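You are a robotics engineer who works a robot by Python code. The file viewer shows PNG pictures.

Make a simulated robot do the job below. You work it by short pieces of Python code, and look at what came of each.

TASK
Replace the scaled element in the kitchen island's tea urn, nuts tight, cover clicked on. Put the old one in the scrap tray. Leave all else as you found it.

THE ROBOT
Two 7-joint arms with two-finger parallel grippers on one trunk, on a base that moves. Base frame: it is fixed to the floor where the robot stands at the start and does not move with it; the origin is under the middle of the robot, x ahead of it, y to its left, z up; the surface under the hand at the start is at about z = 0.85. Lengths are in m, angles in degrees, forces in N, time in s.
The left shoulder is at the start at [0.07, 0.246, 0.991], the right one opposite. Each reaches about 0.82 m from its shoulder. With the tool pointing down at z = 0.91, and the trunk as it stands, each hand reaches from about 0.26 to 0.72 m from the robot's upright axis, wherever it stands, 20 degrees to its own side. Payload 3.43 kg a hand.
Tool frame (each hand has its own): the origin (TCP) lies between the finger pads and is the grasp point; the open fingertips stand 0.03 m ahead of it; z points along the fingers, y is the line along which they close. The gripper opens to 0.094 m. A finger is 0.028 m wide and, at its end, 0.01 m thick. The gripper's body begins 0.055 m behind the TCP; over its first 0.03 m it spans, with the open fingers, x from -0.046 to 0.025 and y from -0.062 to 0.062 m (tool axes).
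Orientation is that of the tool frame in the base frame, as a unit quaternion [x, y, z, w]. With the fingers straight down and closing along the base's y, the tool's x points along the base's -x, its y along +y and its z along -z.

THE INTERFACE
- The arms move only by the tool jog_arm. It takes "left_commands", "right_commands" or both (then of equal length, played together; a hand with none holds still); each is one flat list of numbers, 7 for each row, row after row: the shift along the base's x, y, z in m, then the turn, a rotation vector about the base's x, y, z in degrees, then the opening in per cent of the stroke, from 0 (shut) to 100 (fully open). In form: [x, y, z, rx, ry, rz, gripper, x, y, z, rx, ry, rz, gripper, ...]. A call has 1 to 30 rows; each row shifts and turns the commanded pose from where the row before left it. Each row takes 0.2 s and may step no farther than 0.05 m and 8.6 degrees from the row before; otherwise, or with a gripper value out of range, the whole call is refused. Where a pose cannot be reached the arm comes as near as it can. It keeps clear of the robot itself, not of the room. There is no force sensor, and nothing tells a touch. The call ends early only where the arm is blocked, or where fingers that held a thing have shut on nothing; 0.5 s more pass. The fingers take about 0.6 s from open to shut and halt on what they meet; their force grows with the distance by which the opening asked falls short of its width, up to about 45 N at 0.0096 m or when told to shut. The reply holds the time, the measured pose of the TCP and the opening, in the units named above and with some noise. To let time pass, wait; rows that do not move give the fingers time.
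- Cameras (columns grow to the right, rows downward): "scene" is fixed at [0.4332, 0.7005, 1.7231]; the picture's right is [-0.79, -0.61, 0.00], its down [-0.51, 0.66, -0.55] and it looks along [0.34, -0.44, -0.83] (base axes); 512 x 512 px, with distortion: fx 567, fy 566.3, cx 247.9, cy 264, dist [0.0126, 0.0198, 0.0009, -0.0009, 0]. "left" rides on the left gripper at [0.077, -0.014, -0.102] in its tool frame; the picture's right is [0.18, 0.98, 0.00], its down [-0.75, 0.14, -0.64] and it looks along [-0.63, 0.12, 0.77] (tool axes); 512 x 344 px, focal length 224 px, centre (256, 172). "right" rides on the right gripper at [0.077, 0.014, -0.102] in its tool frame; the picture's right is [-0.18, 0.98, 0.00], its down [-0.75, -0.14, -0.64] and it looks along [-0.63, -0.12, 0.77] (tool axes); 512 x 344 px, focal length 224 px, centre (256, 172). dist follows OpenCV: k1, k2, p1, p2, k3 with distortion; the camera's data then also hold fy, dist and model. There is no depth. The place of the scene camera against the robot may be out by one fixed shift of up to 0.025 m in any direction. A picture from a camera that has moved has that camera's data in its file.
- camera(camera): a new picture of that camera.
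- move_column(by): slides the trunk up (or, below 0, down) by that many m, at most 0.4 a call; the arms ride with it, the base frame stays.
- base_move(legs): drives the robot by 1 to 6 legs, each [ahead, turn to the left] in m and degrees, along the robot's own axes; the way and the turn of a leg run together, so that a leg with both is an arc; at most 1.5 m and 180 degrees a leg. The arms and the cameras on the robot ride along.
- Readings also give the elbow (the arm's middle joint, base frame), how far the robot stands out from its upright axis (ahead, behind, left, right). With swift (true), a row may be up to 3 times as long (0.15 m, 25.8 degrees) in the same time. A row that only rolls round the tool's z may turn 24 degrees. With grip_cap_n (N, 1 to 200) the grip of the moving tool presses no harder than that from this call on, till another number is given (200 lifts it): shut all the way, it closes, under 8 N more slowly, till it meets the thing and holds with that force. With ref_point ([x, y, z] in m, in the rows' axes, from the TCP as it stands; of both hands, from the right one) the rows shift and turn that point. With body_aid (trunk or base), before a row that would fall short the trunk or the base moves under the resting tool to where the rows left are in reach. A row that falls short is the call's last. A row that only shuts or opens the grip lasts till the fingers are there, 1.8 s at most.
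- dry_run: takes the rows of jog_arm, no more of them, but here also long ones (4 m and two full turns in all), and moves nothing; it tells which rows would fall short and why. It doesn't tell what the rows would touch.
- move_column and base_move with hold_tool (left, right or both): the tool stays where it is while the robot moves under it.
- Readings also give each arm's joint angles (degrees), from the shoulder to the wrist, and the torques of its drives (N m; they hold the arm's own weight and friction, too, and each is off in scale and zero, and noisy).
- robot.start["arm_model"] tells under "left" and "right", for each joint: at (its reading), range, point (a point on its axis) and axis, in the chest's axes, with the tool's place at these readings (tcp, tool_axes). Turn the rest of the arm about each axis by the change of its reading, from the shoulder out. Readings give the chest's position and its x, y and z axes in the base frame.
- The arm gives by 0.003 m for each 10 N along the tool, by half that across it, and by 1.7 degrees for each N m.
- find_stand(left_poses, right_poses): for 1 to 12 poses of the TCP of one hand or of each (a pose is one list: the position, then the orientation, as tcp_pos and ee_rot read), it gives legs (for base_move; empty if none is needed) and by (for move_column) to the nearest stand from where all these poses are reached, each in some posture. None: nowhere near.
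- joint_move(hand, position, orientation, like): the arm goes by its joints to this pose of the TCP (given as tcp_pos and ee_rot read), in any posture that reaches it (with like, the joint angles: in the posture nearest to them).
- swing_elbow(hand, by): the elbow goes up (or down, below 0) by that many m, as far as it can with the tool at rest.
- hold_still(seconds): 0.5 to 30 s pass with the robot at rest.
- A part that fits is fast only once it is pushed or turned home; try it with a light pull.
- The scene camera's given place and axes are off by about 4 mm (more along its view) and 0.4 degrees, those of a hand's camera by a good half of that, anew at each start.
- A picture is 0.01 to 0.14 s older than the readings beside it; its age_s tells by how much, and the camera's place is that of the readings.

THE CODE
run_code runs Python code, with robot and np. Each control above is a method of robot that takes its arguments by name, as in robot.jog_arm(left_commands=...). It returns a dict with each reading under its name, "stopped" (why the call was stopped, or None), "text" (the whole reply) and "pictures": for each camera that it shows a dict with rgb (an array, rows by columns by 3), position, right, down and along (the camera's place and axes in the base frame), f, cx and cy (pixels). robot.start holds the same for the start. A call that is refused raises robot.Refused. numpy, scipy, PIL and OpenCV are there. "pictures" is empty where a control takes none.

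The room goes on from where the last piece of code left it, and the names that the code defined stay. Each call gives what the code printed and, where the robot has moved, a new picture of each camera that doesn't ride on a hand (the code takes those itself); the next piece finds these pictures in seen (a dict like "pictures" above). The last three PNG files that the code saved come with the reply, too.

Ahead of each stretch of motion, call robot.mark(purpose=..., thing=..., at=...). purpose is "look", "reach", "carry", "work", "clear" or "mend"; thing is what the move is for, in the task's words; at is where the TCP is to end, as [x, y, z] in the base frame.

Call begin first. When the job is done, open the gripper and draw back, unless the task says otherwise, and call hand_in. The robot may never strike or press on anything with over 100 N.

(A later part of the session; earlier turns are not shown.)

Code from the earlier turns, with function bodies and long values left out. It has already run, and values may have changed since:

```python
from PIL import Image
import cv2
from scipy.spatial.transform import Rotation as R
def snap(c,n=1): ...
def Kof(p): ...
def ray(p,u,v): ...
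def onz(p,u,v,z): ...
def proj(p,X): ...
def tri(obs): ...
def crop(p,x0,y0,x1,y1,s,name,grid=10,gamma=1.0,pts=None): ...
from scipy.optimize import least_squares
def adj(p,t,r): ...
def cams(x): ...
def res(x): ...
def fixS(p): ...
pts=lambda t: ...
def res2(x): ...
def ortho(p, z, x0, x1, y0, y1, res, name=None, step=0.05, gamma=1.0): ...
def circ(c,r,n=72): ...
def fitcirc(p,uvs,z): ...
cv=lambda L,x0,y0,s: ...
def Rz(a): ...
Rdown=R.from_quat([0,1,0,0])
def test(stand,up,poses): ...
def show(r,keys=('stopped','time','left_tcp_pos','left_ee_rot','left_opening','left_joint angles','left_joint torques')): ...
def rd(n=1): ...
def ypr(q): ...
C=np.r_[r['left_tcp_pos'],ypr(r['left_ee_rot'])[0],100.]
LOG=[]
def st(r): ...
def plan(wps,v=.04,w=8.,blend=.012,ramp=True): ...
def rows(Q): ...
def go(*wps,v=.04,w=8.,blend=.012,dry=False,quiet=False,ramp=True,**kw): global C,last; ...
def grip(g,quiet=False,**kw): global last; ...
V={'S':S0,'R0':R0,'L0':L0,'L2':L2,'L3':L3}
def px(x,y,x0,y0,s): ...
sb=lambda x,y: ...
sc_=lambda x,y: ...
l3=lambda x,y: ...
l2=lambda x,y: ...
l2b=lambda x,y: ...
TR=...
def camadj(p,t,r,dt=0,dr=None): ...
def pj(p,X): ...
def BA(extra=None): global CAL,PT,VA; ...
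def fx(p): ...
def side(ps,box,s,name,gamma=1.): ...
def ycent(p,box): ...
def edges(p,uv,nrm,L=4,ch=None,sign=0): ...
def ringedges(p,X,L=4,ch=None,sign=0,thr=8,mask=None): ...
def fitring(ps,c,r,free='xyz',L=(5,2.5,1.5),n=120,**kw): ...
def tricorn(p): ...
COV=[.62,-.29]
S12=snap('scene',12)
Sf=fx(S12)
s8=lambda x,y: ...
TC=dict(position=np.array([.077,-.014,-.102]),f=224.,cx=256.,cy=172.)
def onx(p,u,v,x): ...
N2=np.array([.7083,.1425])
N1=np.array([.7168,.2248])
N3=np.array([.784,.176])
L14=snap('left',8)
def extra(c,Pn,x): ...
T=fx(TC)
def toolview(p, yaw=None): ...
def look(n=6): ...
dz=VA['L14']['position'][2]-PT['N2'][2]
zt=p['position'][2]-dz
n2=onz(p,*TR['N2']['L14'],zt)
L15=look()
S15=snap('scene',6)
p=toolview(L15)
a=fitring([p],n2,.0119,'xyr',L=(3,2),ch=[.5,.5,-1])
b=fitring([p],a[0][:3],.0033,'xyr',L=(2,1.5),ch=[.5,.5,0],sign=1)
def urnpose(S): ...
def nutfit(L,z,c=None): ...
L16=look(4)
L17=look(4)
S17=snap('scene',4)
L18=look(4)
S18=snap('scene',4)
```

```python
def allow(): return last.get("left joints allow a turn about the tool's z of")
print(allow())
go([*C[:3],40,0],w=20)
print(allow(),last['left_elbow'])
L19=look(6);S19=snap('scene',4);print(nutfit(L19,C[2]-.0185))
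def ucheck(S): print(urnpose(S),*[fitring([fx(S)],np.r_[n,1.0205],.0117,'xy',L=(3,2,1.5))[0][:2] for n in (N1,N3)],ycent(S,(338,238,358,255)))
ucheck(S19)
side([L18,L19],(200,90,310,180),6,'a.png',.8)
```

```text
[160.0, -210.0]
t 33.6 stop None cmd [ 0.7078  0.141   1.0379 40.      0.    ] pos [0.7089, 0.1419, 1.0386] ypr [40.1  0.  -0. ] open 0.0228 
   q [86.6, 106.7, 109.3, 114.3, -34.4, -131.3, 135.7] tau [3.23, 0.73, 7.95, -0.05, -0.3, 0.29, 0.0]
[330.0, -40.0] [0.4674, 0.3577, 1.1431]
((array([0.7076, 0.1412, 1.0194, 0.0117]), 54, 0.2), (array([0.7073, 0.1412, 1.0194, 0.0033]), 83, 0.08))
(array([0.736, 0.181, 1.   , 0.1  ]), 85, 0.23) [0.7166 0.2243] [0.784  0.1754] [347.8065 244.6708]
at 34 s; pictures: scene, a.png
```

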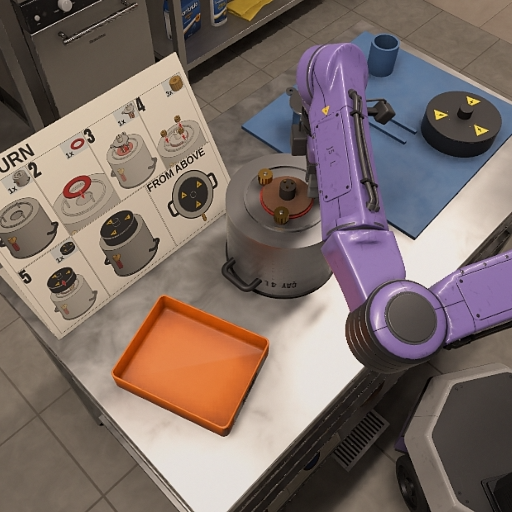

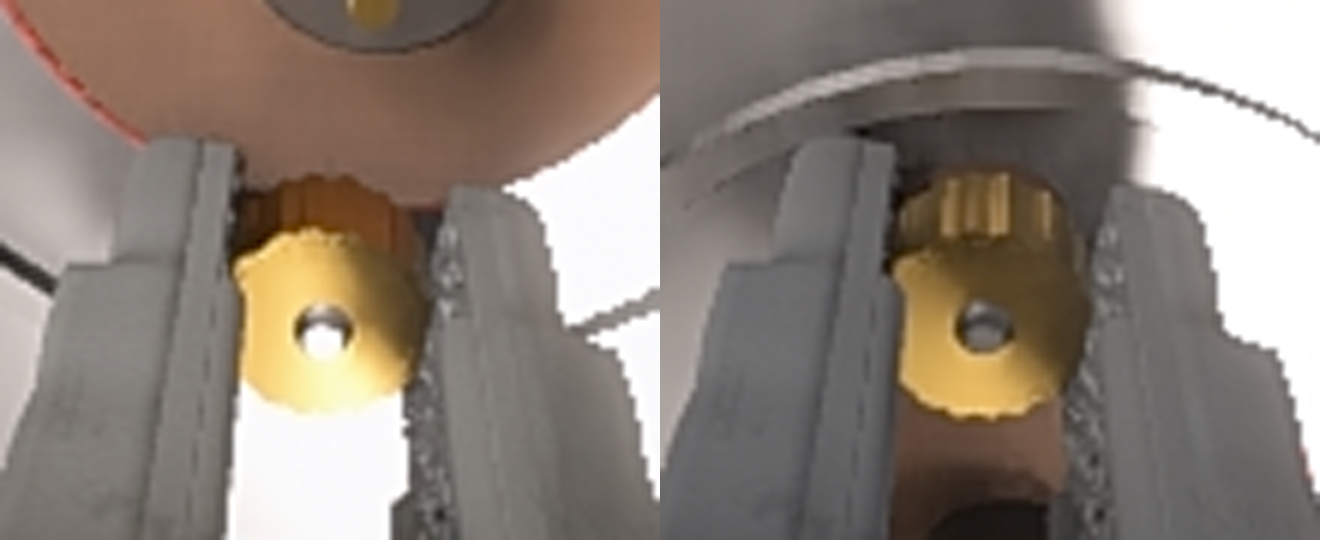

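```python
AM=robot.start['arm_model']['left'];AP=np.array(AM['point']);AX=np.array(AM['axis']);AX/=np.linalg.norm(AX,axis=1)[:,None];A0=np.array(AM['at']);LIM=np.array(AM['range'])
CH=np.array(last['chest position']);CA=np.array(last['chest axes']).T
def fk(q):
    Rm=np.eye(3);t=np.zeros(3);ps=[];ax=[]
    for i in range(7):
        ps.append(Rm@AP[i]+t);ax.append(Rm@AX[i])
        Ri=R.from_rotvec(AX[i]*np.radians(q[i]-A0[i])).as_matrix();t=t+Rm@(AP[i]-Ri@AP[i]);Rm=Rm@Ri
    return CH+CA@(Rm@np.array(AM['tcp'])+t),CA@Rm@np.array(AM['tool_axes']).T,CH+np.array(ps)@CA.T,np.array(ax)@CA.T
def jac(q):
    p,M,ps,ax=fk(q);return np.r_[np.cross(ax,p-ps).T,ax.T]
def ikstep(q,pos,yaw,it=4):
    Mt=(Rz(yaw)*Rdown).as_matrix()
    for i in range(it):
        p,M,_,_=fk(q);e=np.r_[pos-p,R.from_matrix(Mt@M.T).as_rotvec()];q=q+np.degrees(np.linalg.pinv(jac(q),1e-4)@e)
    return q
def manifold(q0,pos,yaw,step=4,every=6):
    for sg in (1,-1):
        q=ikstep(np.array(q0,float),pos,yaw);n0=None
        for k in range(120):
            n=np.linalg.svd(jac(q))[2][-1]
            n=n*sg if n0 is None else n*np.sign(n@n0);n0=n
            q=ikstep(q+step*n,pos,yaw,2);bad=((q[:6]<LIM[:6,0])|(q[:6]>LIM[:6,1])).any()
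            if k%every==0 or bad: print(sg,q.round(0),fk(q)[2][3].round(2))
            if bad:break
q=np.array(last['left_joint angles']);print(fk(q)[0],fk(q)[2][3])
manifold(q,C[:3],40)
print()
q1=np.array([153.2,-0.6,-60.8,103.9,47.8,-76.9,-18.7+50]);manifold(ikstep(q1,C[:3],40,8),C[:3],40)
```

```text
[0.7086 0.1421 1.0409] [0.4695 0.3618 1.1448]
1 [  90.  107.  106.  115.  -35. -132.  136.] [0.47 0.36 1.14]
1 [ 106.  106.   93.  115.  -33. -140.  142.] [0.48 0.36 1.12]
1 [ 123.  106.   79.  115.  -29. -148.  149.] [0.48 0.35 1.1 ]
1 [ 137.  107.   67.  115.  -23. -158.  158.] [0.49 0.35 1.08]
1 [ 143.  108.   63.  115.  -19. -164.  163.] [0.49 0.34 1.07]
-1 [  84.  107.  111.  115.  -35. -129.  134.] [0.47 0.36 1.15]
-1 [  67.  110.  124.  115.  -36. -121.  128.] [0.46 0.36 1.18]
-1 [  51.  115.  135.  115.  -36. -111.  121.] [0.45 0.36 1.21]
-1 [ 36. 123. 142. 115. -34. -98. 112.] [0.44 0.34 1.26]
-1 [ 24. 134. 145. 115. -29. -86. 101.] [0.43 0.31 1.31]
-1 [ 14. 145. 145. 115. -21. -75.  88.] [0.42 0.26 1.36]
-1 [ 11. 148. 144. 115. -17. -72.  84.] [0.42 0.25 1.37]

1 [154.  -5. -55. 115.  47. -67.  30.] [0.44 0.01 1.39]
1 [164.   2. -48. 115.  31. -63.  41.] [0.43 0.07 1.4 ]
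1 [171.   9. -44. 115.  17. -62.  51.] [0.43 0.11 1.41]
-1 [151.  -8. -57. 115.  52. -69.  27.] [ 0.44 -0.    1.38]
-1 [140. -14. -65. 115.  68. -78.  21.] [ 0.46 -0.05  1.35]
-1 [129. -18. -74. 115.  83. -88.  18.] [ 0.47 -0.09  1.3 ]
-1 [ 117.  -20.  -84.  115.   96. -100.   18.] [ 0.49 -0.11  1.26]
-1 [ 105.  -20.  -94.  115.  110. -112.   20.] [ 0.5  -0.12  1.21]
-1 [  95.  -19. -102.  115.  124. -125.   26.] [ 0.51 -0.12  1.16]
-1 [  86.  -16. -109.  115.  139. -139.   33.] [ 0.52 -0.12  1.12]
-1 [  79.  -14. -115.  115.  154. -152.   43.] [ 0.53 -0.11  1.09]
-1 [  76.  -12. -117.  115.  166. -162.   53.] [ 0.53 -0.1   1.07]
at 34 s; pictures: none, as the robot has not moved
```

```python
go([*C[:3],65,0],w=20)
grip(33)
go([*C[:3],-255,33],dry=True)
go([*C[:3],-255,33],w=23)
print(allow(),last['left_elbow'])
L20=look(4);S20=snap('scene',4);print(nutfit(L20,C[2]-.0175));ucheck(S20)
crop(L20,200,90,310,180,8,'a.png',10,.8,pj(toolview(L20),circ(np.r_[C[:2],C[2]-.0175],.012,36)))
```

```text
t 34.6 stop None cmd [ 0.7078  0.141   1.0379 65.      0.    ] pos [0.7088, 0.142, 1.0386] ypr [65.3  0.1 -0.1] open 0.0228 
   q [82.2, 107.2, 112.8, 114.5, -34.8, -129.3, 159.3] tau [3.12, 1.15, 7.59, 0.28, 0.41, 0.6, 0.04]
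t 35.2 stop None cmd [ 0.7078  0.141   1.0379 65.     33.    ] pos [0.7091, 0.1392, 1.0394] ypr [65.3  0.1 -0.1] open 0.0304 
   q [82.2, 107.2, 112.8, 114.5, -34.8, -129.1, 159.6] tau [3.58, 2.04, 7.81, -0.24, -0.12, 0.04, -0.08]
every row is in reach
t 38.8 stop None cmd [   0.7078    0.141     1.0379 -255.       33.    ] pos [0.7089, 0.1402, 1.0387] ypr [105.1  -0.1   0.3] open 0.0304 
   q [130.3, 106.3, 73.4, 114.6, -25.9, -153.6, -141.3] tau [3.69, -9.41, 7.61, 0.57, -0.01, 0.01, -0.05]
[40.0, -360.0] [0.4855, 0.3492, 1.0896]
((array([0.7078, 0.1418, 1.0204, 0.0117]), 120, 0.23), (array([0.7074, 0.1421, 1.0204, 0.0033]), 94, 0.12))
(array([0.736, 0.181, 1.   , 0.1  ]), 99, 0.34) [0.7166 0.2243] [0.7839 0.1753] [344.8142 249.3629]
at 39 s; pictures: scene, a.png
```

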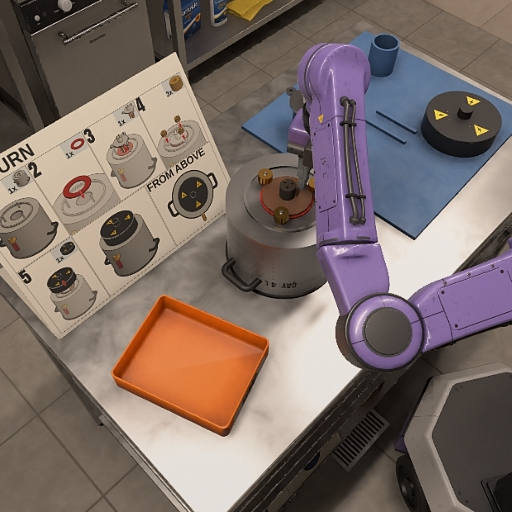

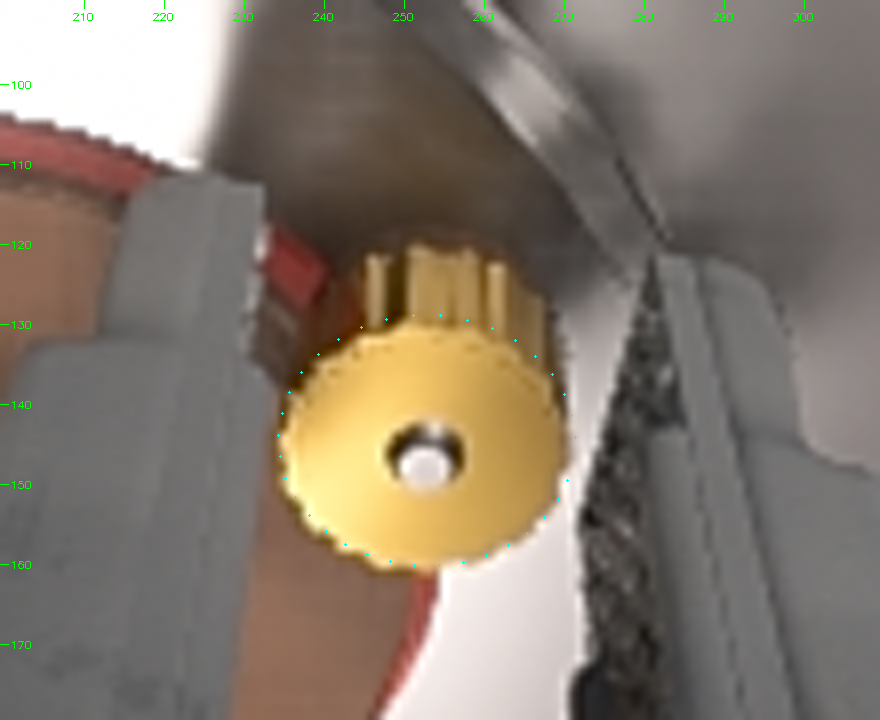

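```python
grip(0)
L21=look(4)
go([*C[:3],-145,0],w=23)
go([C[0],C[1],C[2]+.003,-145,0])
L22=look(4);S22=snap('scene',4);ucheck(S22)
side([L21,L22],(200,90,310,180),6,'a.png',.8)
```

```text
t 39.3 stop None cmd [   0.7078    0.141     1.0379 -255.        0.    ] pos [0.709, 0.1405, 1.0389] ypr [105.1  -0.1   0.3] open 0.0226 
   q [130.3, 106.3, 73.4, 114.5, -25.9, -153.6, -141.4] tau [3.82, -9.48, 6.98, 0.72, -0.12, 0.07, -0.03]
t 41.1 stop None cmd [   0.7078    0.141     1.0379 -145.        0.    ] pos [0.7092, 0.1417, 1.0385] ypr [-145.2    0.1    0.1] open 0.0226 
   q [107.8, 105.6, 92.1, 114.4, -31.4, -141.3, -41.8] tau [2.78, -4.99, 6.78, 1.22, 0.98, 0.67, 0.03]
t 41.6 stop None cmd [   0.7078    0.141     1.0409 -145.        0.    ] pos [0.7092, 0.1417, 1.0385] ypr [-145.     0.1    0.2] open 0.0226 
   q [107.7, 105.5, 92.2, 114.5, -31.3, -141.4, -41.4] tau [4.31, -5.75, 9.42, 1.09, 0.62, 0.48, 0.03]
(array([0.7358, 0.1807, 1.    , 0.1   ]), 88, 0.21) [0.7165 0.2242] [0.784  0.1754] [345.7063 244.5389]
at 42 s; pictures: scene, a.png
```

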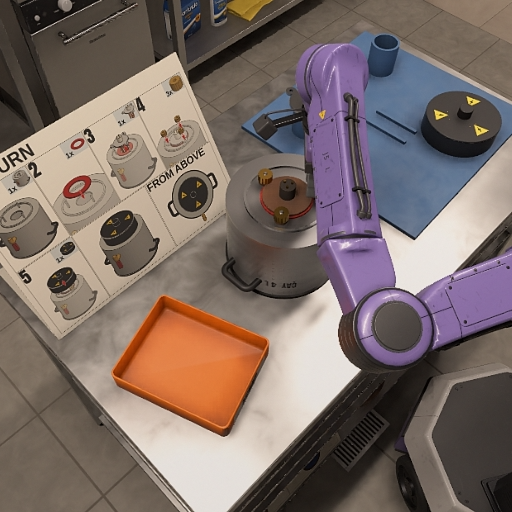

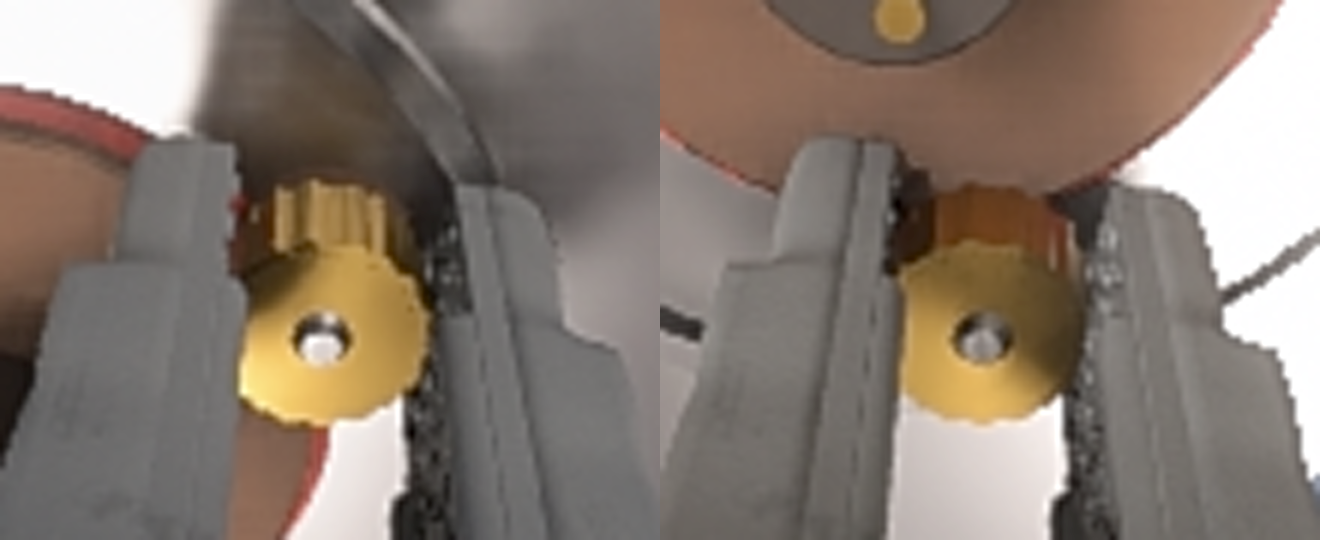

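```python
Ls=[]
for yaw in (-75,-5,65):
    r=go([*C[:3],yaw,0],w=23)
    Ls.append(look(4));ucheck(snap('scene',2))
    if r['left_tcp_pos'][2]>1.0408: break
side(Ls,(200,90,310,180),5,'a.png',.8)
```

```text
t 43.1 stop None cmd [  0.7078   0.141    1.0409 -75.       0.    ] pos [0.7084, 0.1424, 1.0386] ypr [-75.    0.1   0.1] open 0.0226 
   q [95.8, 106.1, 102.0, 114.5, -33.0, -135.9, 24.1] tau [4.58, -2.56, 9.85, -0.24, 0.04, 0.36, 0.02]
(array([0.736, 0.181, 1.   , 0.1  ]), 88, 0.29) [0.7166 0.2242] [0.784  0.1754] [346.8601 243.5126]
t 44.6 stop None cmd [ 0.7078  0.141   1.0409 -5.      0.    ] pos [0.7082, 0.1413, 1.0405] ypr [-4.8  0.2  0.1] open 0.0226 
   q [83.8, 107.0, 111.7, 114.5, -34.1, -130.6, 90.5] tau [4.72, 1.31, 10.45, -0.83, -0.69, 0.26, 0.04]
(array([0.7359, 0.1807, 1.    , 0.1   ]), 81, 0.16) [0.7166 0.2242] [0.784  0.1754] [348.0776 245.6206]
t 46.1 stop None cmd [ 0.7078  0.141   1.0409 65.      0.    ] pos [0.7085, 0.1411, 1.0415] ypr [64.9  0.3 -0. ] open 0.0226 
   q [71.6, 108.7, 121.1, 114.4, -35.3, -124.5, 155.8] tau [4.06, 4.61, 9.55, -0.8, -0.3, 0.39, 0.06]
(array([0.7359, 0.1808, 1.    , 0.1   ]), 78, 0.17) [0.7166 0.2243] [0.784  0.1754] [354.3881 243.8909]
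at 46 s; pictures: scene, a.png
```

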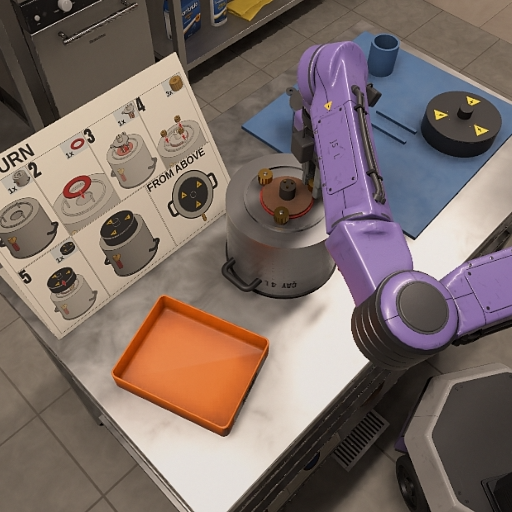

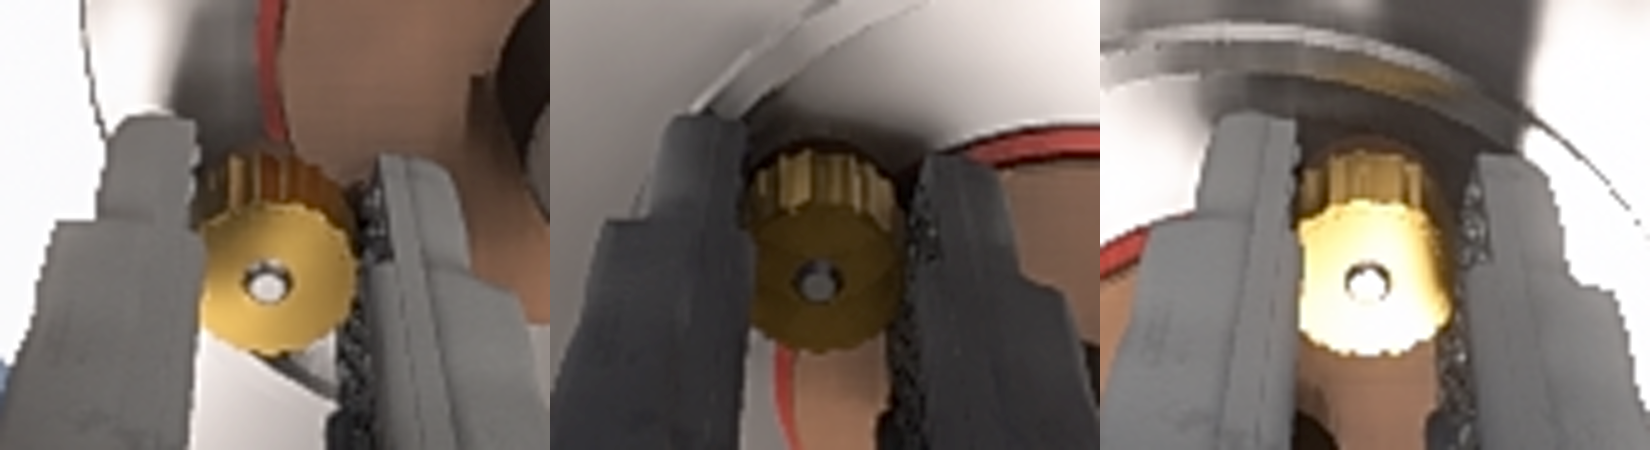

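```python
def Yg(q):
    Rm=np.eye(3);t=np.zeros(3);ps=[];ax=[];Rs=[]
    for i in range(7):
        ps.append(Rm@AP[i]+t);ax.append(Rm@AX[i])
        Ri=R.from_rotvec(AX[i]*np.radians(q[i]-A0[i])).as_matrix();t=t+Rm@(AP[i]-Ri@AP[i]);Rm=Rm@Ri;Rs.append(Rm)
    Y=np.zeros((7,28));g=np.array([0,0,9.81])
    for j in range(7):
        for k in range(j,7):
            Y[j,4*k]=ax[j]@np.cross(ps[k]-ps[j],g)
            for c in range(3):Y[j,4*k+1+c]=ax[j]@np.cross(Rs[k][:,c],g)
    return Y
SGT=np.array([.45,.45,.3,.3,.06,.06,.04])
EXTRA=[(robot.start['left_joint angles'],robot.start['left_joint torques']),([168.1,-13.8,-24.2,96.6,45.9,-93.9,2.6],[7.87,-0.83,-3.12,-4.56,-0.2,0.06,-0.05])]
def fitgrav():
    global GP
    D=EXTRA+[(r['left_joint angles'],r['left_joint torques']) for c,r in LOG if c[4]>20]
    Ys=np.array([Yg(q) for q,t in D]);Ts=np.array([t for q,t in D])
    p0=np.zeros(28);p0[::4]=[1,1,1,.8,.7,.4,.6];sp=np.tile([.5,.08,.08,.08],7)
    f=lambda x:np.r_[(((Ys@x[:28])*x[28:35]+x[35:]-Ts)/SGT).ravel(),(x[:28]-p0)/sp,(x[28:35]-1)/.05,x[35:]/(2*SGT)]
    s=least_squares(f,np.r_[p0,np.ones(7),np.zeros(7)]);GP=s.x;return ((Ys@GP[:28])*GP[28:35]+GP[35:]-Ts).std(0)
def force(r):
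    q=r['left_joint angles'];d=(np.array(r['left_joint torques'])-GP[35:])/GP[28:35]-Yg(q)@GP[:28]
    p,M,ps,ax=fk(q);J=np.r_[np.cross(ax,p-[0,0,.025]-ps).T,ax.T]
    A=np.r_[J.T/SGT[:,None],np.diag([1/30,1/30,1/30,1/.25,1/.25,1/1.])]
    return np.linalg.lstsq(A,np.r_[d/SGT,np.zeros(6)],rcond=None)[0]  # what the hand exerts
print(fitgrav())
for c,r in LOG: print(r['time'],c[2:].round(4),force(r).round(2),(1000*(r['left_tcp_pos']-c[:3])).round(1),(1000*(fk(r['left_joint angles'])[0]-c[:3])).round(1),r['trunk travel left (down, up)'][1])
```

```text
[0.3049 0.3914 0.2025 0.1367 0.0448 0.0492 0.0319]
7.2 [  1.135 -10.     70.   ] [-0.39  0.38  0.33 -0.   -0.1   0.02] [0.6 0.3 0.1] [-0.5  2.5  1.9] 0.129
8.6 [  1.0755 -10.      50.    ] [ 0.09  0.01 -0.7  -0.03 -0.01  0.  ] [-1.2 -1.7  0.5] [-1.1  0.6  1.6] 0.129
9.6 [  1.0755 -10.       0.    ] [-1.06 -1.79  1.59 -0.01 -0.2  -0.01] [-1.1 -1.3  0.5] [-1.3  0.3  2.1] 0.129
11.2 [  1.0905 -10.       0.    ] [-0.52 -1.78  1.15  0.02 -0.05  0.01] [-0.8 -0.7  1.3] [-0.6  0.7  2.7] 0.129
12.3 [  1.0905 -10.      40.    ] [-0.52 -0.54  0.9   0.07 -0.13  0.  ] [ 0.1 -1.9  2.4] [-1.  -0.2  2.4] 0.129
13.4 [  1.0755 -10.      40.    ] [ 0.51 -0.1  -0.46  0.01  0.01 -0.03] [ 0.2 -1.   0.6] [-0.6 -0.1  2.3] 0.129
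13.9 [  1.0755 -10.       0.    ] [ 0.38 -0.47  0.03 -0.09  0.08  0.02] [ 0.3 -0.6  0.4] [-0.1  0.2  2.3] 0.129
14.9 [  1.0795 -10.       0.    ] [-0.39  0.12  2.37 -0.12  0.07  0.08] [ 0.7 -0.3  1. ] [-0.1  0.4  1.5] 0.129
16.1 [  1.0905 -10.       0.    ] [-0.86 -0.74  3.3   0.01 -0.05  0.04] [0.9 0.7 0.6] [-0.7  1.2  1.7] 0.129
17.3 [  1.135 -10.      0.   ] [-0.78 -0.82  2.61 -0.07 -0.02  0.03] [-0.7  0.3 -1.1] [-1.   2.1  1.4] 0.129
21.1 [  0.945 -30.      0.   ] [ 0.62  0.2   0.38 -0.08  0.14 -0.  ] [ 0.1 -2.4  3.6] [-0.4 -1.   4.9] 0.129
22.4 [  0.931 -30.      0.   ] [ 0.69 -0.62 -4.22 -0.01  0.02 -0.06] [ 1.1 -1.   4.7] [0.5 0.  6. ] 0.129
22.9 [  0.931 -30.     42.   ] [ 0.78 -0.11 -1.88  0.01  0.04  0.06] [1.1 0.1 2.4] [1.1 0.6 4.3] 0.129
27.5 [   1.08 -150.     38.  ] [-1.93  1.16  0.22  0.15 -0.06  0.05] [ 0.8 -2.1  1.9] [-0.9 -0.5  2.2] 0.129
28.8 [   1.0379 -150.       38.    ] [ 1.08 -0.37 -0.93 -0.06 -0.04 -0.02] [1.6 1.  0.8] [0.7 1.3 2.8] 0.129
29.5 [   1.0379 -150.       30.    ] [ 0.34 -0.28  0.3   0.06  0.04 -0.02] [0.3 0.  0.8] [0.3 0.8 2.6] 0.129
30.1 [   1.0379 -150.        0.    ] [ 1.39  0.04  2.41  0.01  0.06 -0.  ] [0.1 0.4 0.9] [0.2 1.1 2.7] 0.129
31.1 [   1.0379 -130.        0.    ] [-0.59 -2.56  0.34  0.18  0.14  0.05] [0.  0.2 0.9] [0.1 0.6 2.5] 0.129
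33.6 [ 1.0379 40.      0.    ] [ 1.26 -0.59 -0.94 -0.13 -0.15  0.04] [1.1 0.9 0.7] [0.8 1.1 2.9] 0.129
34.6 [ 1.0379 65.      0.    ] [-1.33 -1.63 -0.8  -0.19  0.02  0.08] [1.  1.  0.7] [0.1 0.4 2.8] 0.129
35.2 [ 1.0379 65.     33.    ] [-0.31  0.79  0.15 -0.15 -0.03 -0.04] [ 1.3 -1.8  1.5] [ 0.1 -0.1  2.8] 0.129
38.8 [   1.0379 -255.       33.    ] [-0.25  0.45  1.66  0.03  0.15 -0.02] [ 1.1 -0.8  0.8] [0.3 0.3 2.4] 0.129
39.3 [   1.0379 -255.        0.    ] [ 0.96 -0.88 -0.25  0.1   0.07 -0.  ] [ 1.2 -0.5  1. ] [0.6 0.6 2.4] 0.129
41.1 [   1.0379 -145.        0.    ] [-4.74 -1.86 -0.56 -0.01  0.19  0.06] [1.4 0.7 0.6] [0.5 1.5 3.5] 0.129
41.6 [   1.0409 -145.        0.    ] [-3.43 -1.83  6.42  0.12  0.09  0.06] [ 1.4  0.7 -2.4] [0.1 0.7 0.7] 0.129
43.1 [  1.0409 -75.       0.    ] [ 0.95 -1.26  5.9  -0.06  0.16  0.05] [ 0.6  1.4 -2.3] [-0.4  1.7  0.6] 0.129
44.6 [ 1.0409 -5.      0.    ] [ 3.74 -0.86  5.35 -0.06 -0.14  0.08] [ 0.4  0.3 -0.4] [-0.9  0.7  0.8] 0.129
46.1 [ 1.0409 65.      0.    ] [ 1.49 -0.67  3.34 -0.15 -0.12  0.1 ] [0.7 0.1 0.6] [0.  0.1 0.3] 0.129
at 46 s; pictures: none, as the robot has not moved
```

```python
def norm(im):
    im=im.astype(float);return np.clip(255*((im-im.min())/(np.percentile(im,99.5)-im.min())),0,255).astype(np.uint8)
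def tiles(ps,box,s,name,nc=4):
    x0,y0,x1,y1=box;ims=[cv2.resize(norm(p['rgb'][y0:y1,x0:x1]),None,fx=s,fy=s,interpolation=cv2.INTER_CUBIC) for p in ps]
    while len(ims)%nc: ims.append(0*ims[0])
    Image.fromarray(np.concatenate([np.concatenate(ims[i:i+nc],1) for i in range(0,len(ims),nc)],0)).save(name)
tiles([L17,L18,L19,L21,L22]+Ls,(230,115,276,165),9,'a.png')
tiles([L17,L18,L19,L21,L22]+Ls,(244,138,262,154),22,'b.png')
S23=snap('scene',8)
side([S12,S23],(295,165,335,205),16,'c.png',.7)
```

```text
at 46 s; pictures: a.png, b.png, c.png
```

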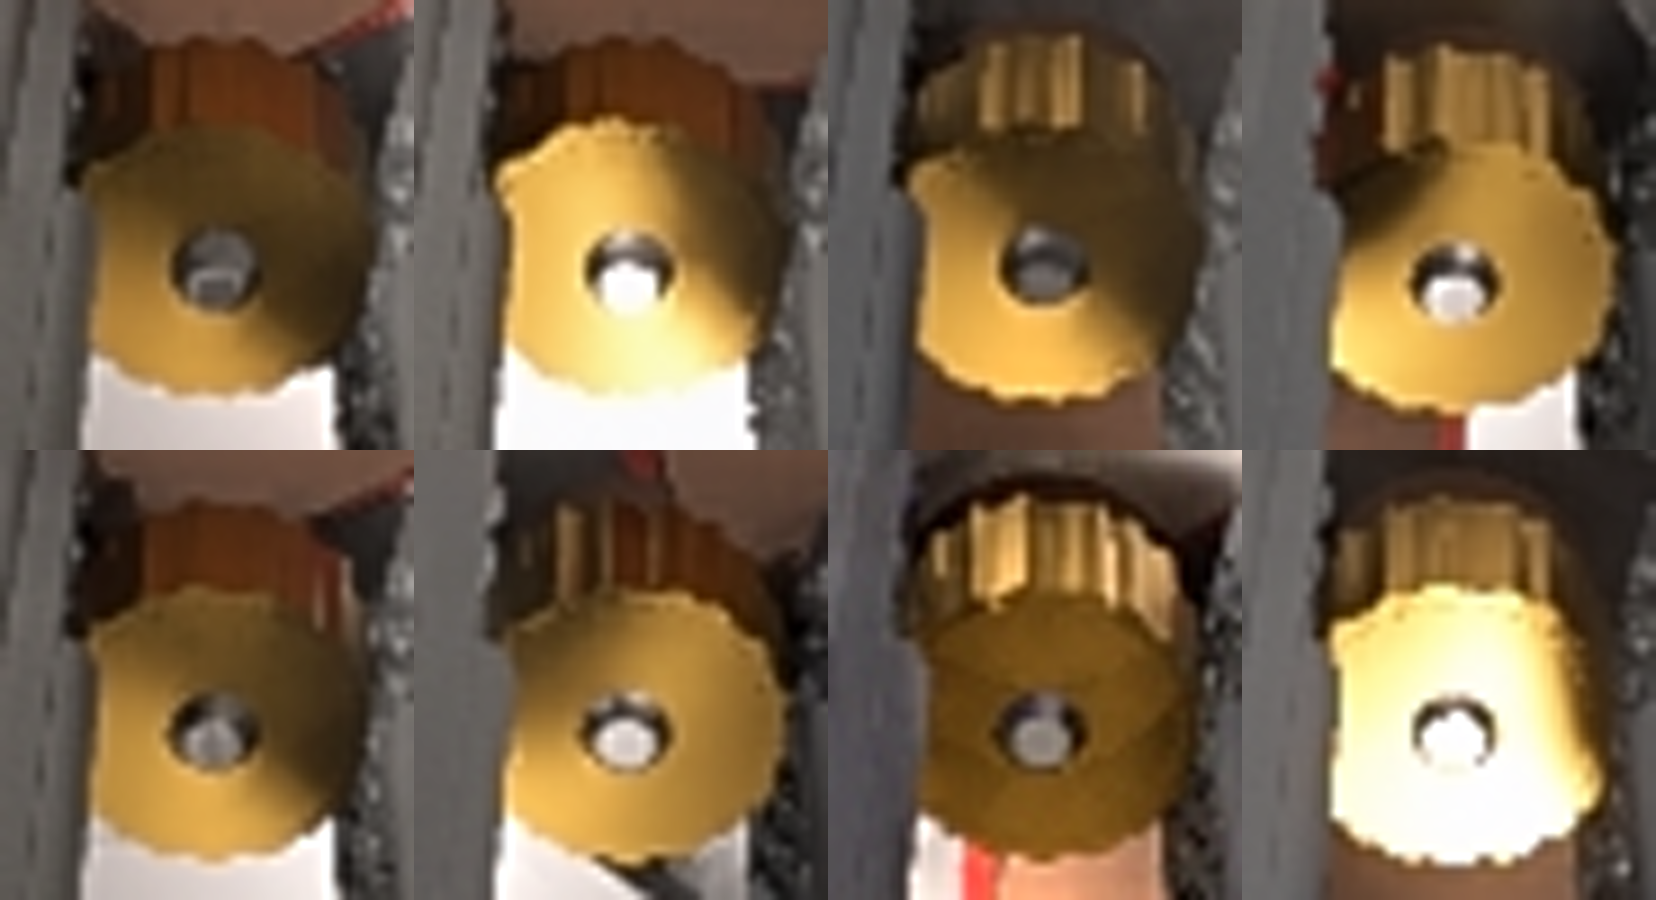

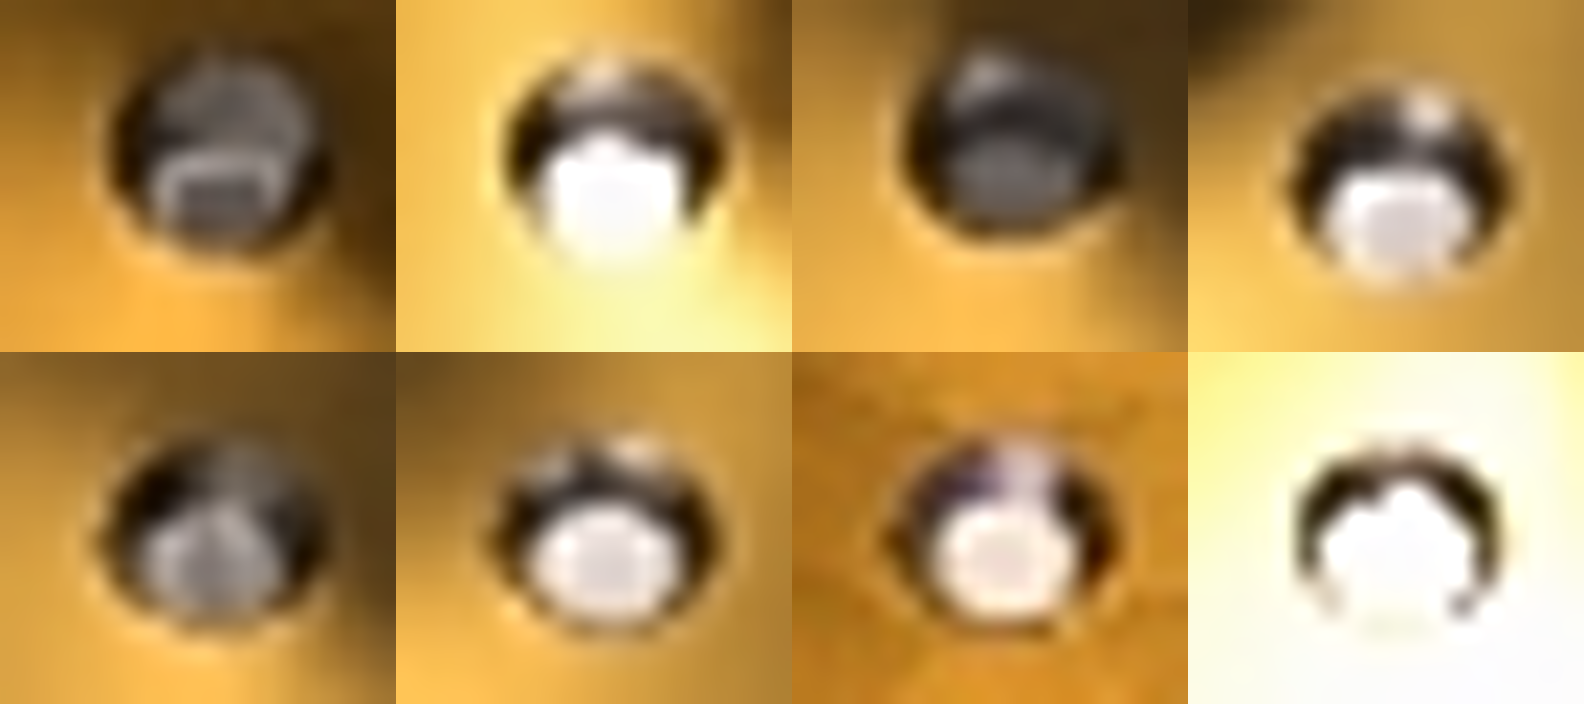

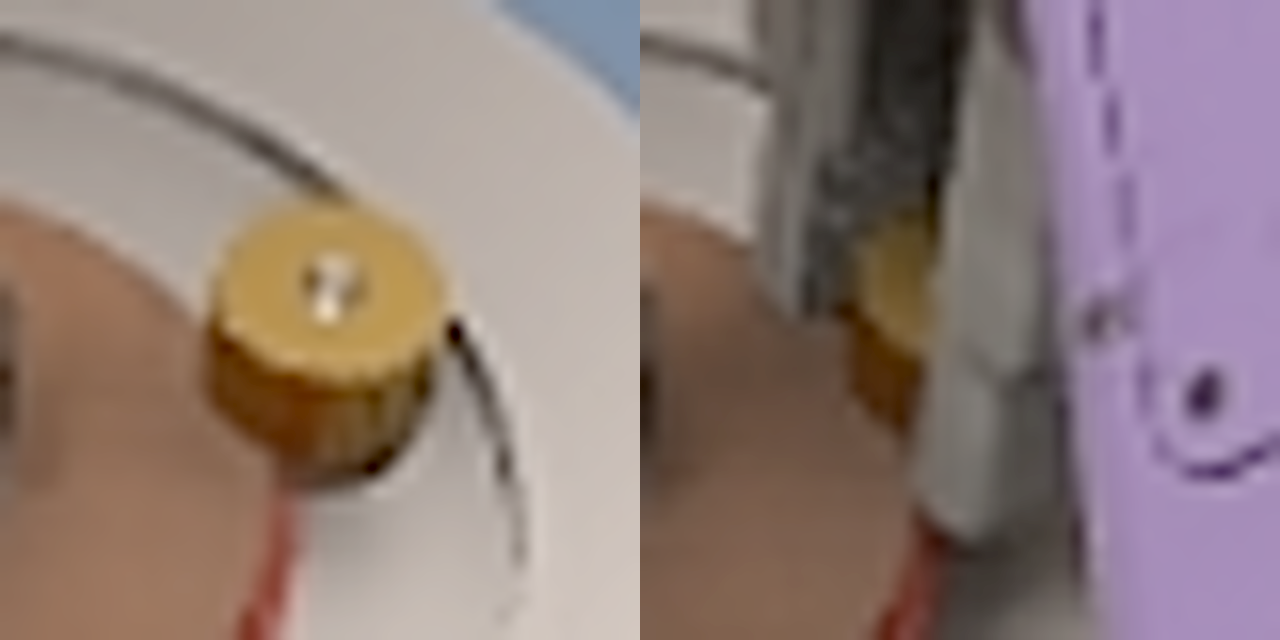

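```python
_st=st
def st(r):
    e=ypr(r['left_ee_rot'])
    print('t',r['time'],r['stopped'] or '','cmd',C.round(4),'dpos',(1000*(r['left_tcp_pos']-C[:3])).round(1),'dfk',(1000*(fk(r['left_joint angles'])[0]-C[:3])).round(1),'dyaw',round((e[0]-C[3]+180)%360-180,1),'tilt',e[1:].round(1),'open',r['left_opening'],'\n    q',r['left_joint angles'],'t7',r['left_joint torques'][6],'F',force(r).round(1),allow())
print(allow())
go([C[0],C[1],1.0425,80,0],w=8,ramp=False)
L24=look(4)
tiles([Ls[-1],L24],(230,115,276,165),12,'a.png',2)
```

```text
[360.0, -60.0]
t 47.0  cmd [ 0.7078  0.141   1.0425 80.      0.    ] dpos [ 0.9  0.  -0.9] dfk [-0.3 -0.5 -0.6] dyaw 0.3 tilt [ 0.2 -0.1] open 0.0226 
    q [68.7, 109.3, 123.4, 114.5, -35.4, -123.0, 170.1] t7 0.01 F [ 0.7 -1.1  5.5 -0.2 -0.1  0.1] [360.0, -40.0]
at 47 s; pictures: scene, a.png
```

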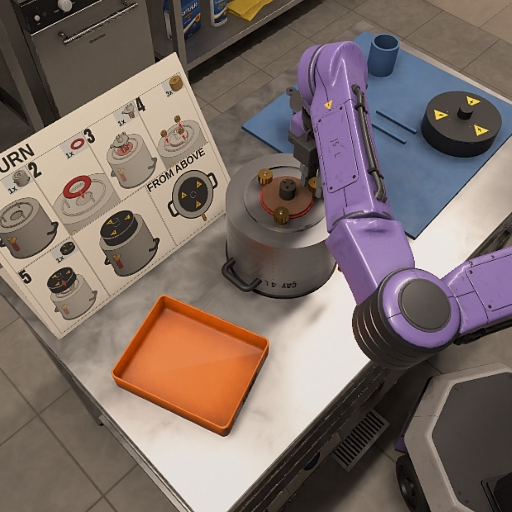

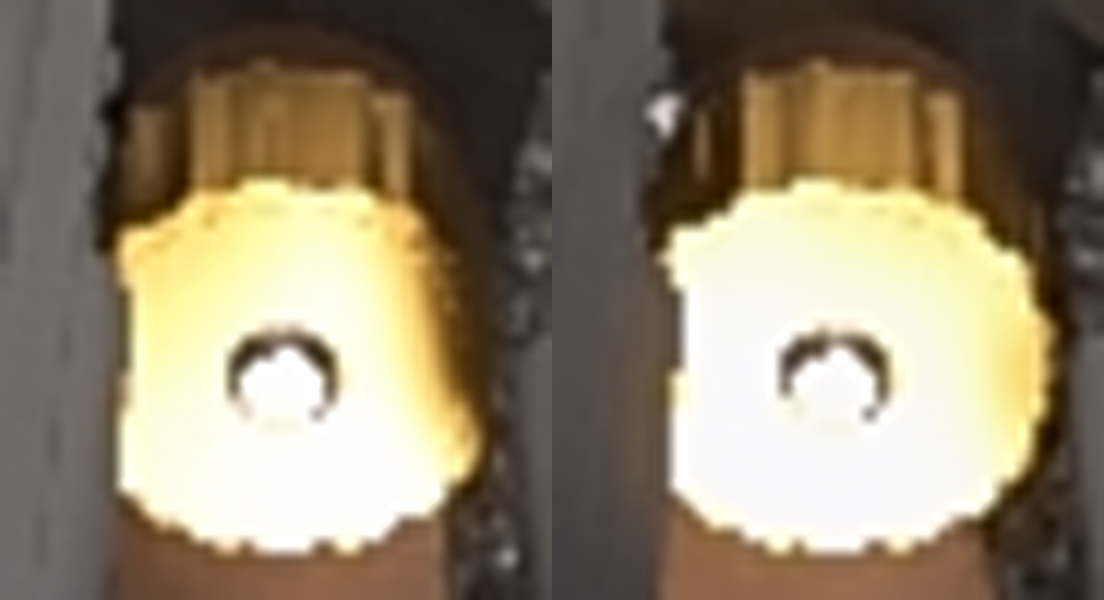

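```python
def play(Q,quiet=False,**kw):
    global C,last
    Q=np.array(Q,float)
    for i in range(0,len(Q)-1,30):
        q=Q[i:i+31];r=robot.jog_arm(left_commands=rows(q),**kw);C=q[-1].copy();last=r;LOG.append((C.copy(),{k:v for k,v in r.items() if k!='pictures'}))
        if r['stopped']: print(r['text']);raise RuntimeError('stopped')
    if not quiet: st(r)
    return r
def roll(yaw,z=None,xy=None,w=23.,first=True,**kw):
    # one slow row carries the small shift, the rest are pure rolls
    a=C.copy();b=C.copy();b[3]=yaw
    if z is not None:b[2]=z
    if xy is not None:b[:2]=xy
    sg=np.sign(yaw-a[3]);d=abs(yaw-a[3]);s0=min(8,d);n=int(np.ceil((d-s0)/w));Q=[a]
    if first:
        for y in np.linspace(a[3]+sg*s0,yaw,n+1):Q.append(np.r_[b[:3],y,a[4]])
    else:
        for y in np.linspace(a[3],yaw-sg*s0,n+1)[1:]:Q.append(np.r_[a[:3],y,a[4]])
        Q.append(b)
    return play(Q,**kw)
grip(33)
roll(-268,z=1.0392)
L25=look(3);print(nutfit(L25,C[2]-.018))
grip(0)
Ls=[look(3)]
for yaw in (-148,-80,60):
    r=roll(yaw,z=1.0425)
    Ls.append(look(4))
    if fk(r['left_joint angles'])[0][2]-C[2]>.0016 and force(r)[2]<3: break
ucheck(snap('scene',2))
tiles(Ls,(225,105,281,165),7,'a.png',4)
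```

```text
t 47.5  cmd [ 0.7078  0.141   1.0425 80.     33.    ] dpos [-0.2 -1.3  1.4] dfk [-0.6 -0.5  2.4] dyaw -0.1 tilt [ 0.1 -0.1] open 0.0306 
    q [68.7, 109.3, 123.9, 114.4, -34.8, -123.6, 170.1] t7 0.02 F [-1.2  0.9  0.5 -0.1  0.1  0.1] [360.0, -40.0]
t 51.3  cmd [   0.7078    0.141     1.0392 -268.       33.    ] dpos [ 1.2 -0.6  1.6] dfk [-0.1  0.7  3.1] dyaw -0.1 tilt [0.2 0.2] open 0.0306 
    q [133.0, 106.4, 71.5, 114.4, -23.6, -156.5, -152.0] t7 -0.07 F [ 0.1 -0.1  1.   0.1  0.1 -0. ] [20.0, -360.0]
((array([0.7079, 0.1406, 1.0212, 0.0116]), 111, 0.31), (array([0.7076, 0.1414, 1.0212, 0.0033]), 116, 0.12))
t 52.0  cmd [   0.7078    0.141     1.0392 -268.        0.    ] dpos [ 1.4 -0.5  1.6] dfk [0.3 0.8 3.2] dyaw -0.1 tilt [-0.  -0.2] open 0.0218 
    q [133.4, 106.6, 71.3, 114.4, -23.9, -156.2, -152.3] t7 -0.09 F [ 1.6 -1.3 -1.3  0.  -0.1 -0.1] [20.0, -360.0]
t 53.7  cmd [   0.7078    0.141     1.0425 -148.        0.    ] dpos [ 1.5  0.3 -1.7] dfk [-0.1  0.1  1.3] dyaw 0.2 tilt [-0.1  0. ] open 0.0218 
    q [107.8, 105.5, 92.5, 114.6, -31.1, -141.5, -44.2] t7 0.02 F [-2.2 -2.8  8.   0.   0.2  0. ] [140.0, -270.0]
t 55.1  cmd [  0.7078   0.141    1.0425 -80.       0.    ] dpos [ 1.2  0.3 -2.1] dfk [-0.1  1.2  0.8] dyaw 0.2 tilt [0.  0.2] open 0.0218 
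    q [95.9, 105.9, 102.2, 114.5, -32.8, -136.4, 19.8] t7 0.04 F [ 2.  -2.8  4.6 -0.  -0.2  0.1] [210.0, -200.0]
t 57.1  cmd [ 0.7078  0.141   1.0425 60.      0.    ] dpos [ 1.1 -0.6 -2.3] dfk [-0.5  0.6  0.5] dyaw -0.2 tilt [ 0.1 -0.1] open 0.0217 
    q [71.7, 108.8, 121.3, 114.4, -34.9, -124.9, 150.9] t7 0.03 F [ 0.9  1.2  3.8 -0.1 -0.2  0.1] [350.0, -60.0]
(array([0.736 , 0.1808, 1.    , 0.1   ]), 78, 0.16) [0.7167 0.2243] [0.784  0.1754] [354.4783 243.6209]
at 57 s; pictures: scene, a.png
```

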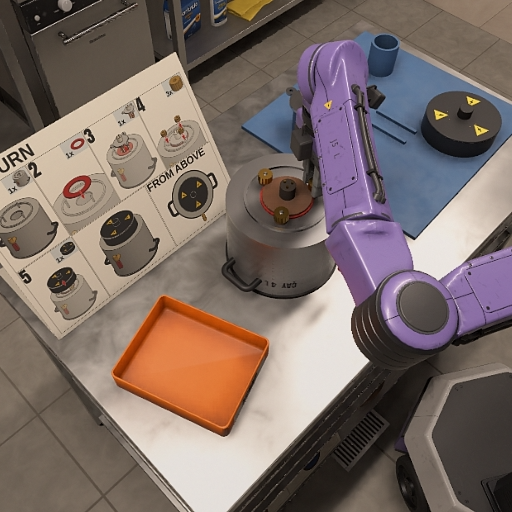

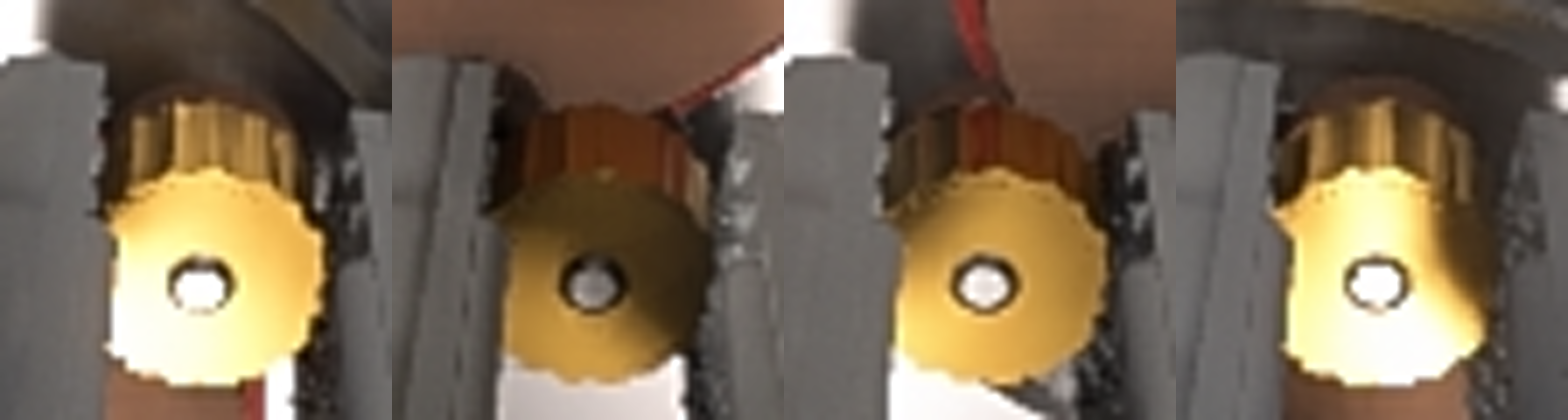

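```python
import time;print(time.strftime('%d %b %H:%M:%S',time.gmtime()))
zg=1.0400;Ls=[];TOT=878
for k in range(2):
    grip(33,quiet=True);roll(-268,z=zg,quiet=True)
    r0=grip(0);z0=fk(r0['left_joint angles'])[0][2]
    r=roll(72,z=zg+.004);TOT+=340;dz=fk(r['left_joint angles'])[0][2]-z0;print(TOT,'rise',dz)
    Ls.append(look(4));ucheck(snap('scene',2))
    if dz>.0025: break
    zg+=.0009
tiles(Ls,(215,95,291,170),7,'a.png',2);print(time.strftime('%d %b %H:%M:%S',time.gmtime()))
```

```text
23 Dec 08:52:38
t 62.3  cmd [   0.7078    0.141     1.04   -268.        0.    ] dpos [1.7 0.1 2. ] dfk [0.1 1.2 2.9] dyaw -0.4 tilt [0.2 0.2] open 0.0223 
    q [132.8, 106.4, 71.8, 114.3, -23.4, -156.6, -152.1] t7 -0.01 F [ 2.2 -0.8  1.6  0.1 -0.1  0. ] [20.0, -360.0]
t 66.1  cmd [ 0.7078  0.141   1.044  72.      0.    ] dpos [ 0.6  0.3 -1.6] dfk [-0.4  0.7  1.2] dyaw 0.2 tilt [ 0.3 -0.1] open 0.0219 
    q [68.0, 109.6, 124.4, 114.3, -34.8, -123.2, 161.8] t7 -0.02 F [ 3.   0.4  9.4 -0.2 -0.4  0. ] [360.0, -50.0]
1218 rise 0.002206568328647629
(array([0.7362, 0.1811, 1.    , 0.1   ]), 83, 0.25) [0.7166 0.2242] [0.784  0.1753] [355.7938 240.6705]
t 71.2  cmd [   0.7078    0.141     1.0409 -268.        0.    ] dpos [ 1.3 -0.8  1.3] dfk [-0.   0.5  2.5] dyaw -0.1 tilt [0.1 0.1] open 0.0228 
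    q [132.0, 106.3, 72.5, 114.4, -24.0, -155.7, -152.6] t7 -0.06 F [ 4.2 -1.9  0.9  0.1  0.1 -0. ] [20.0, -360.0]
t 75.0  cmd [ 0.7078  0.141   1.0449 72.      0.    ] dpos [ 0.8 -1.5  2.1] dfk [0.1 1.  3. ] dyaw -0.2 tilt [0.2 0. ] open 0.0228 
    q [65.5, 109.9, 126.7, 113.9, -34.2, -122.9, 161.1] t7 0.03 F [-1.2  3.3 -0.2 -0.2 -0.2  0.1] [360.0, -50.0]
1558 rise 0.00454767207071316
(array([0.7366, 0.1804, 1.    , 0.1   ]), 87, 0.25) [0.7169 0.2235] [0.7844 0.1748] [356.8462 238.3077]
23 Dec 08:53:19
at 75 s; pictures: scene, a.png
```

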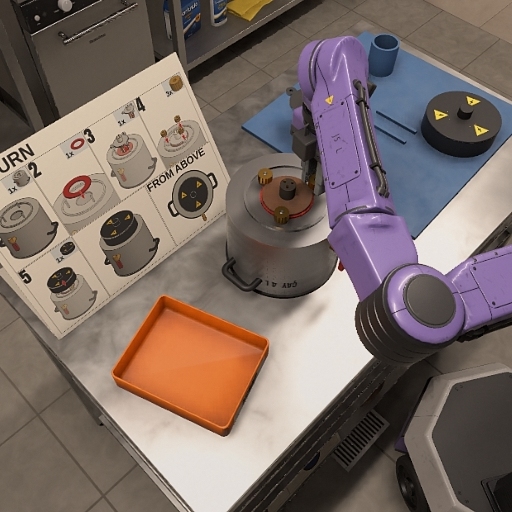

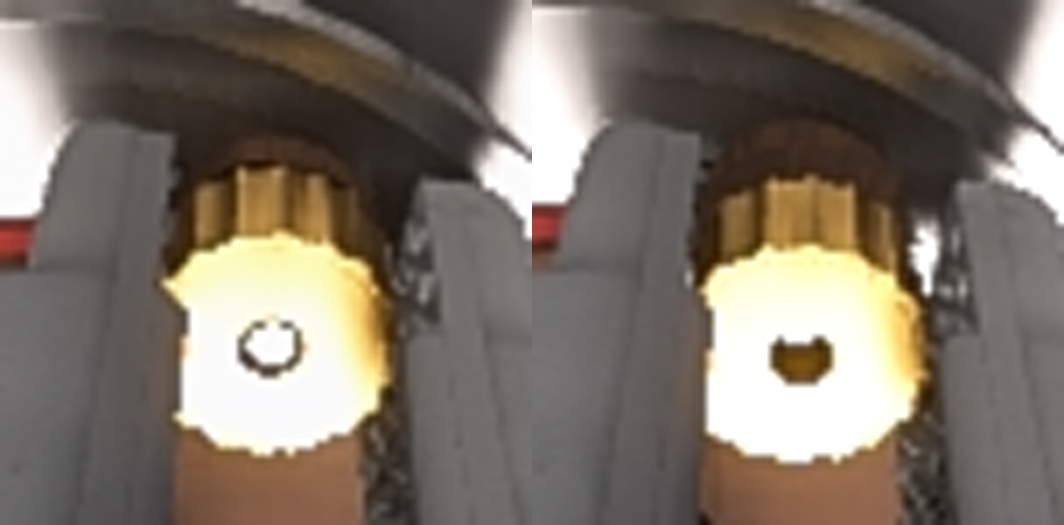

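```python
def sim(q,Q,sub=3):
    q=np.array(q,float);out=[]
    for a,b in zip(Q[:-1],Q[1:]):
        for t in np.linspace(0,1,sub+1)[1:]:
            c=a+(b-a)*t;q=ikstep(q,c[:3]+[0,.0005,.0025],c[3],2)
        out.append(q)
    return np.array(out)
Csave=C.copy()
def planfrom(c,w,**k):
    global C
    s=C;C=np.array(c,float);Q=plan(w,**k);C=s;return Q
Q=planfrom([.62,-.29,.931,-30,42],[COV+[.975,-30,42],[.64,-.2,1.05,-60,42],[.70,.08,1.10,-135,40],[.7083,.1425,1.08,-150,38]])
print(sim([138.6,-11.2,10.0,89.0,17.4,-56.4,37.4],Q)[::3].round(0))
Q=planfrom([.7375,.1805,1.135,-10,0],[[.70,.03,1.145,-15,0],[.63,-.25,1.02,-28,0],COV+[.98,-30,0],COV+[.945,-30,0]],blend=.02)
print(sim([157.4,-1.9,-62.3,98.3,47.3,-87.5,-11.9],Q)[-1].round(0),[140.4,-11.3,10.4,89.0,17.9,-58.3,38.4])
Q=planfrom([.6861,-.0803,1.1739,-39,0],[[.735,.183,1.135,-10,70]])
print(sim([168.1,-13.8,-24.2,96.6,45.9,-93.9,2.6],Q)[-1].round(0),[157.2,-2.3,-63.2,98.8,48.0,-87.4,-13.1])
Q=planfrom([.7078,.141,1.04,-268,0],[[.7078,.141,1.044,72,0]])
print(sim([132.8,106.4,71.8,114.3,-23.4,-156.6,-152.1],Q)[-1].round(0),[68.0,109.6,124.4,114.3,-34.8,-123.2,161.8])
print(last['left_elbow'])
```

```text
[[141. -11.  10.  89.  18. -59.  38.]
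 [152.  -1.  11.  97.  12. -66.  22.]
 [162.  12.   9. 105.   3. -70.   1.]
 [172.  26.   3. 112.  -8. -76. -20.]
 [186.  39.  -7. 114. -16. -87. -42.]
 [202.  49. -21. 112. -22. -99. -66.]]
[138. -41. -19.  89.  70. -73.  14.] [140.4, -11.3, 10.4, 89.0, 17.9, -58.3, 38.4]
[167.   3. -55.  98.  34. -84.  -4.] [157.2, -2.3, -63.2, 98.8, 48.0, -87.4, -13.1]
[  69.  109.  124.  114.  -35. -124.  162.] [68.0, 109.6, 124.4, 114.3, -34.8, -123.2, 161.8]
[0.4627, 0.36, 1.177]
at 75 s; pictures: none, as the robot has not moved
```

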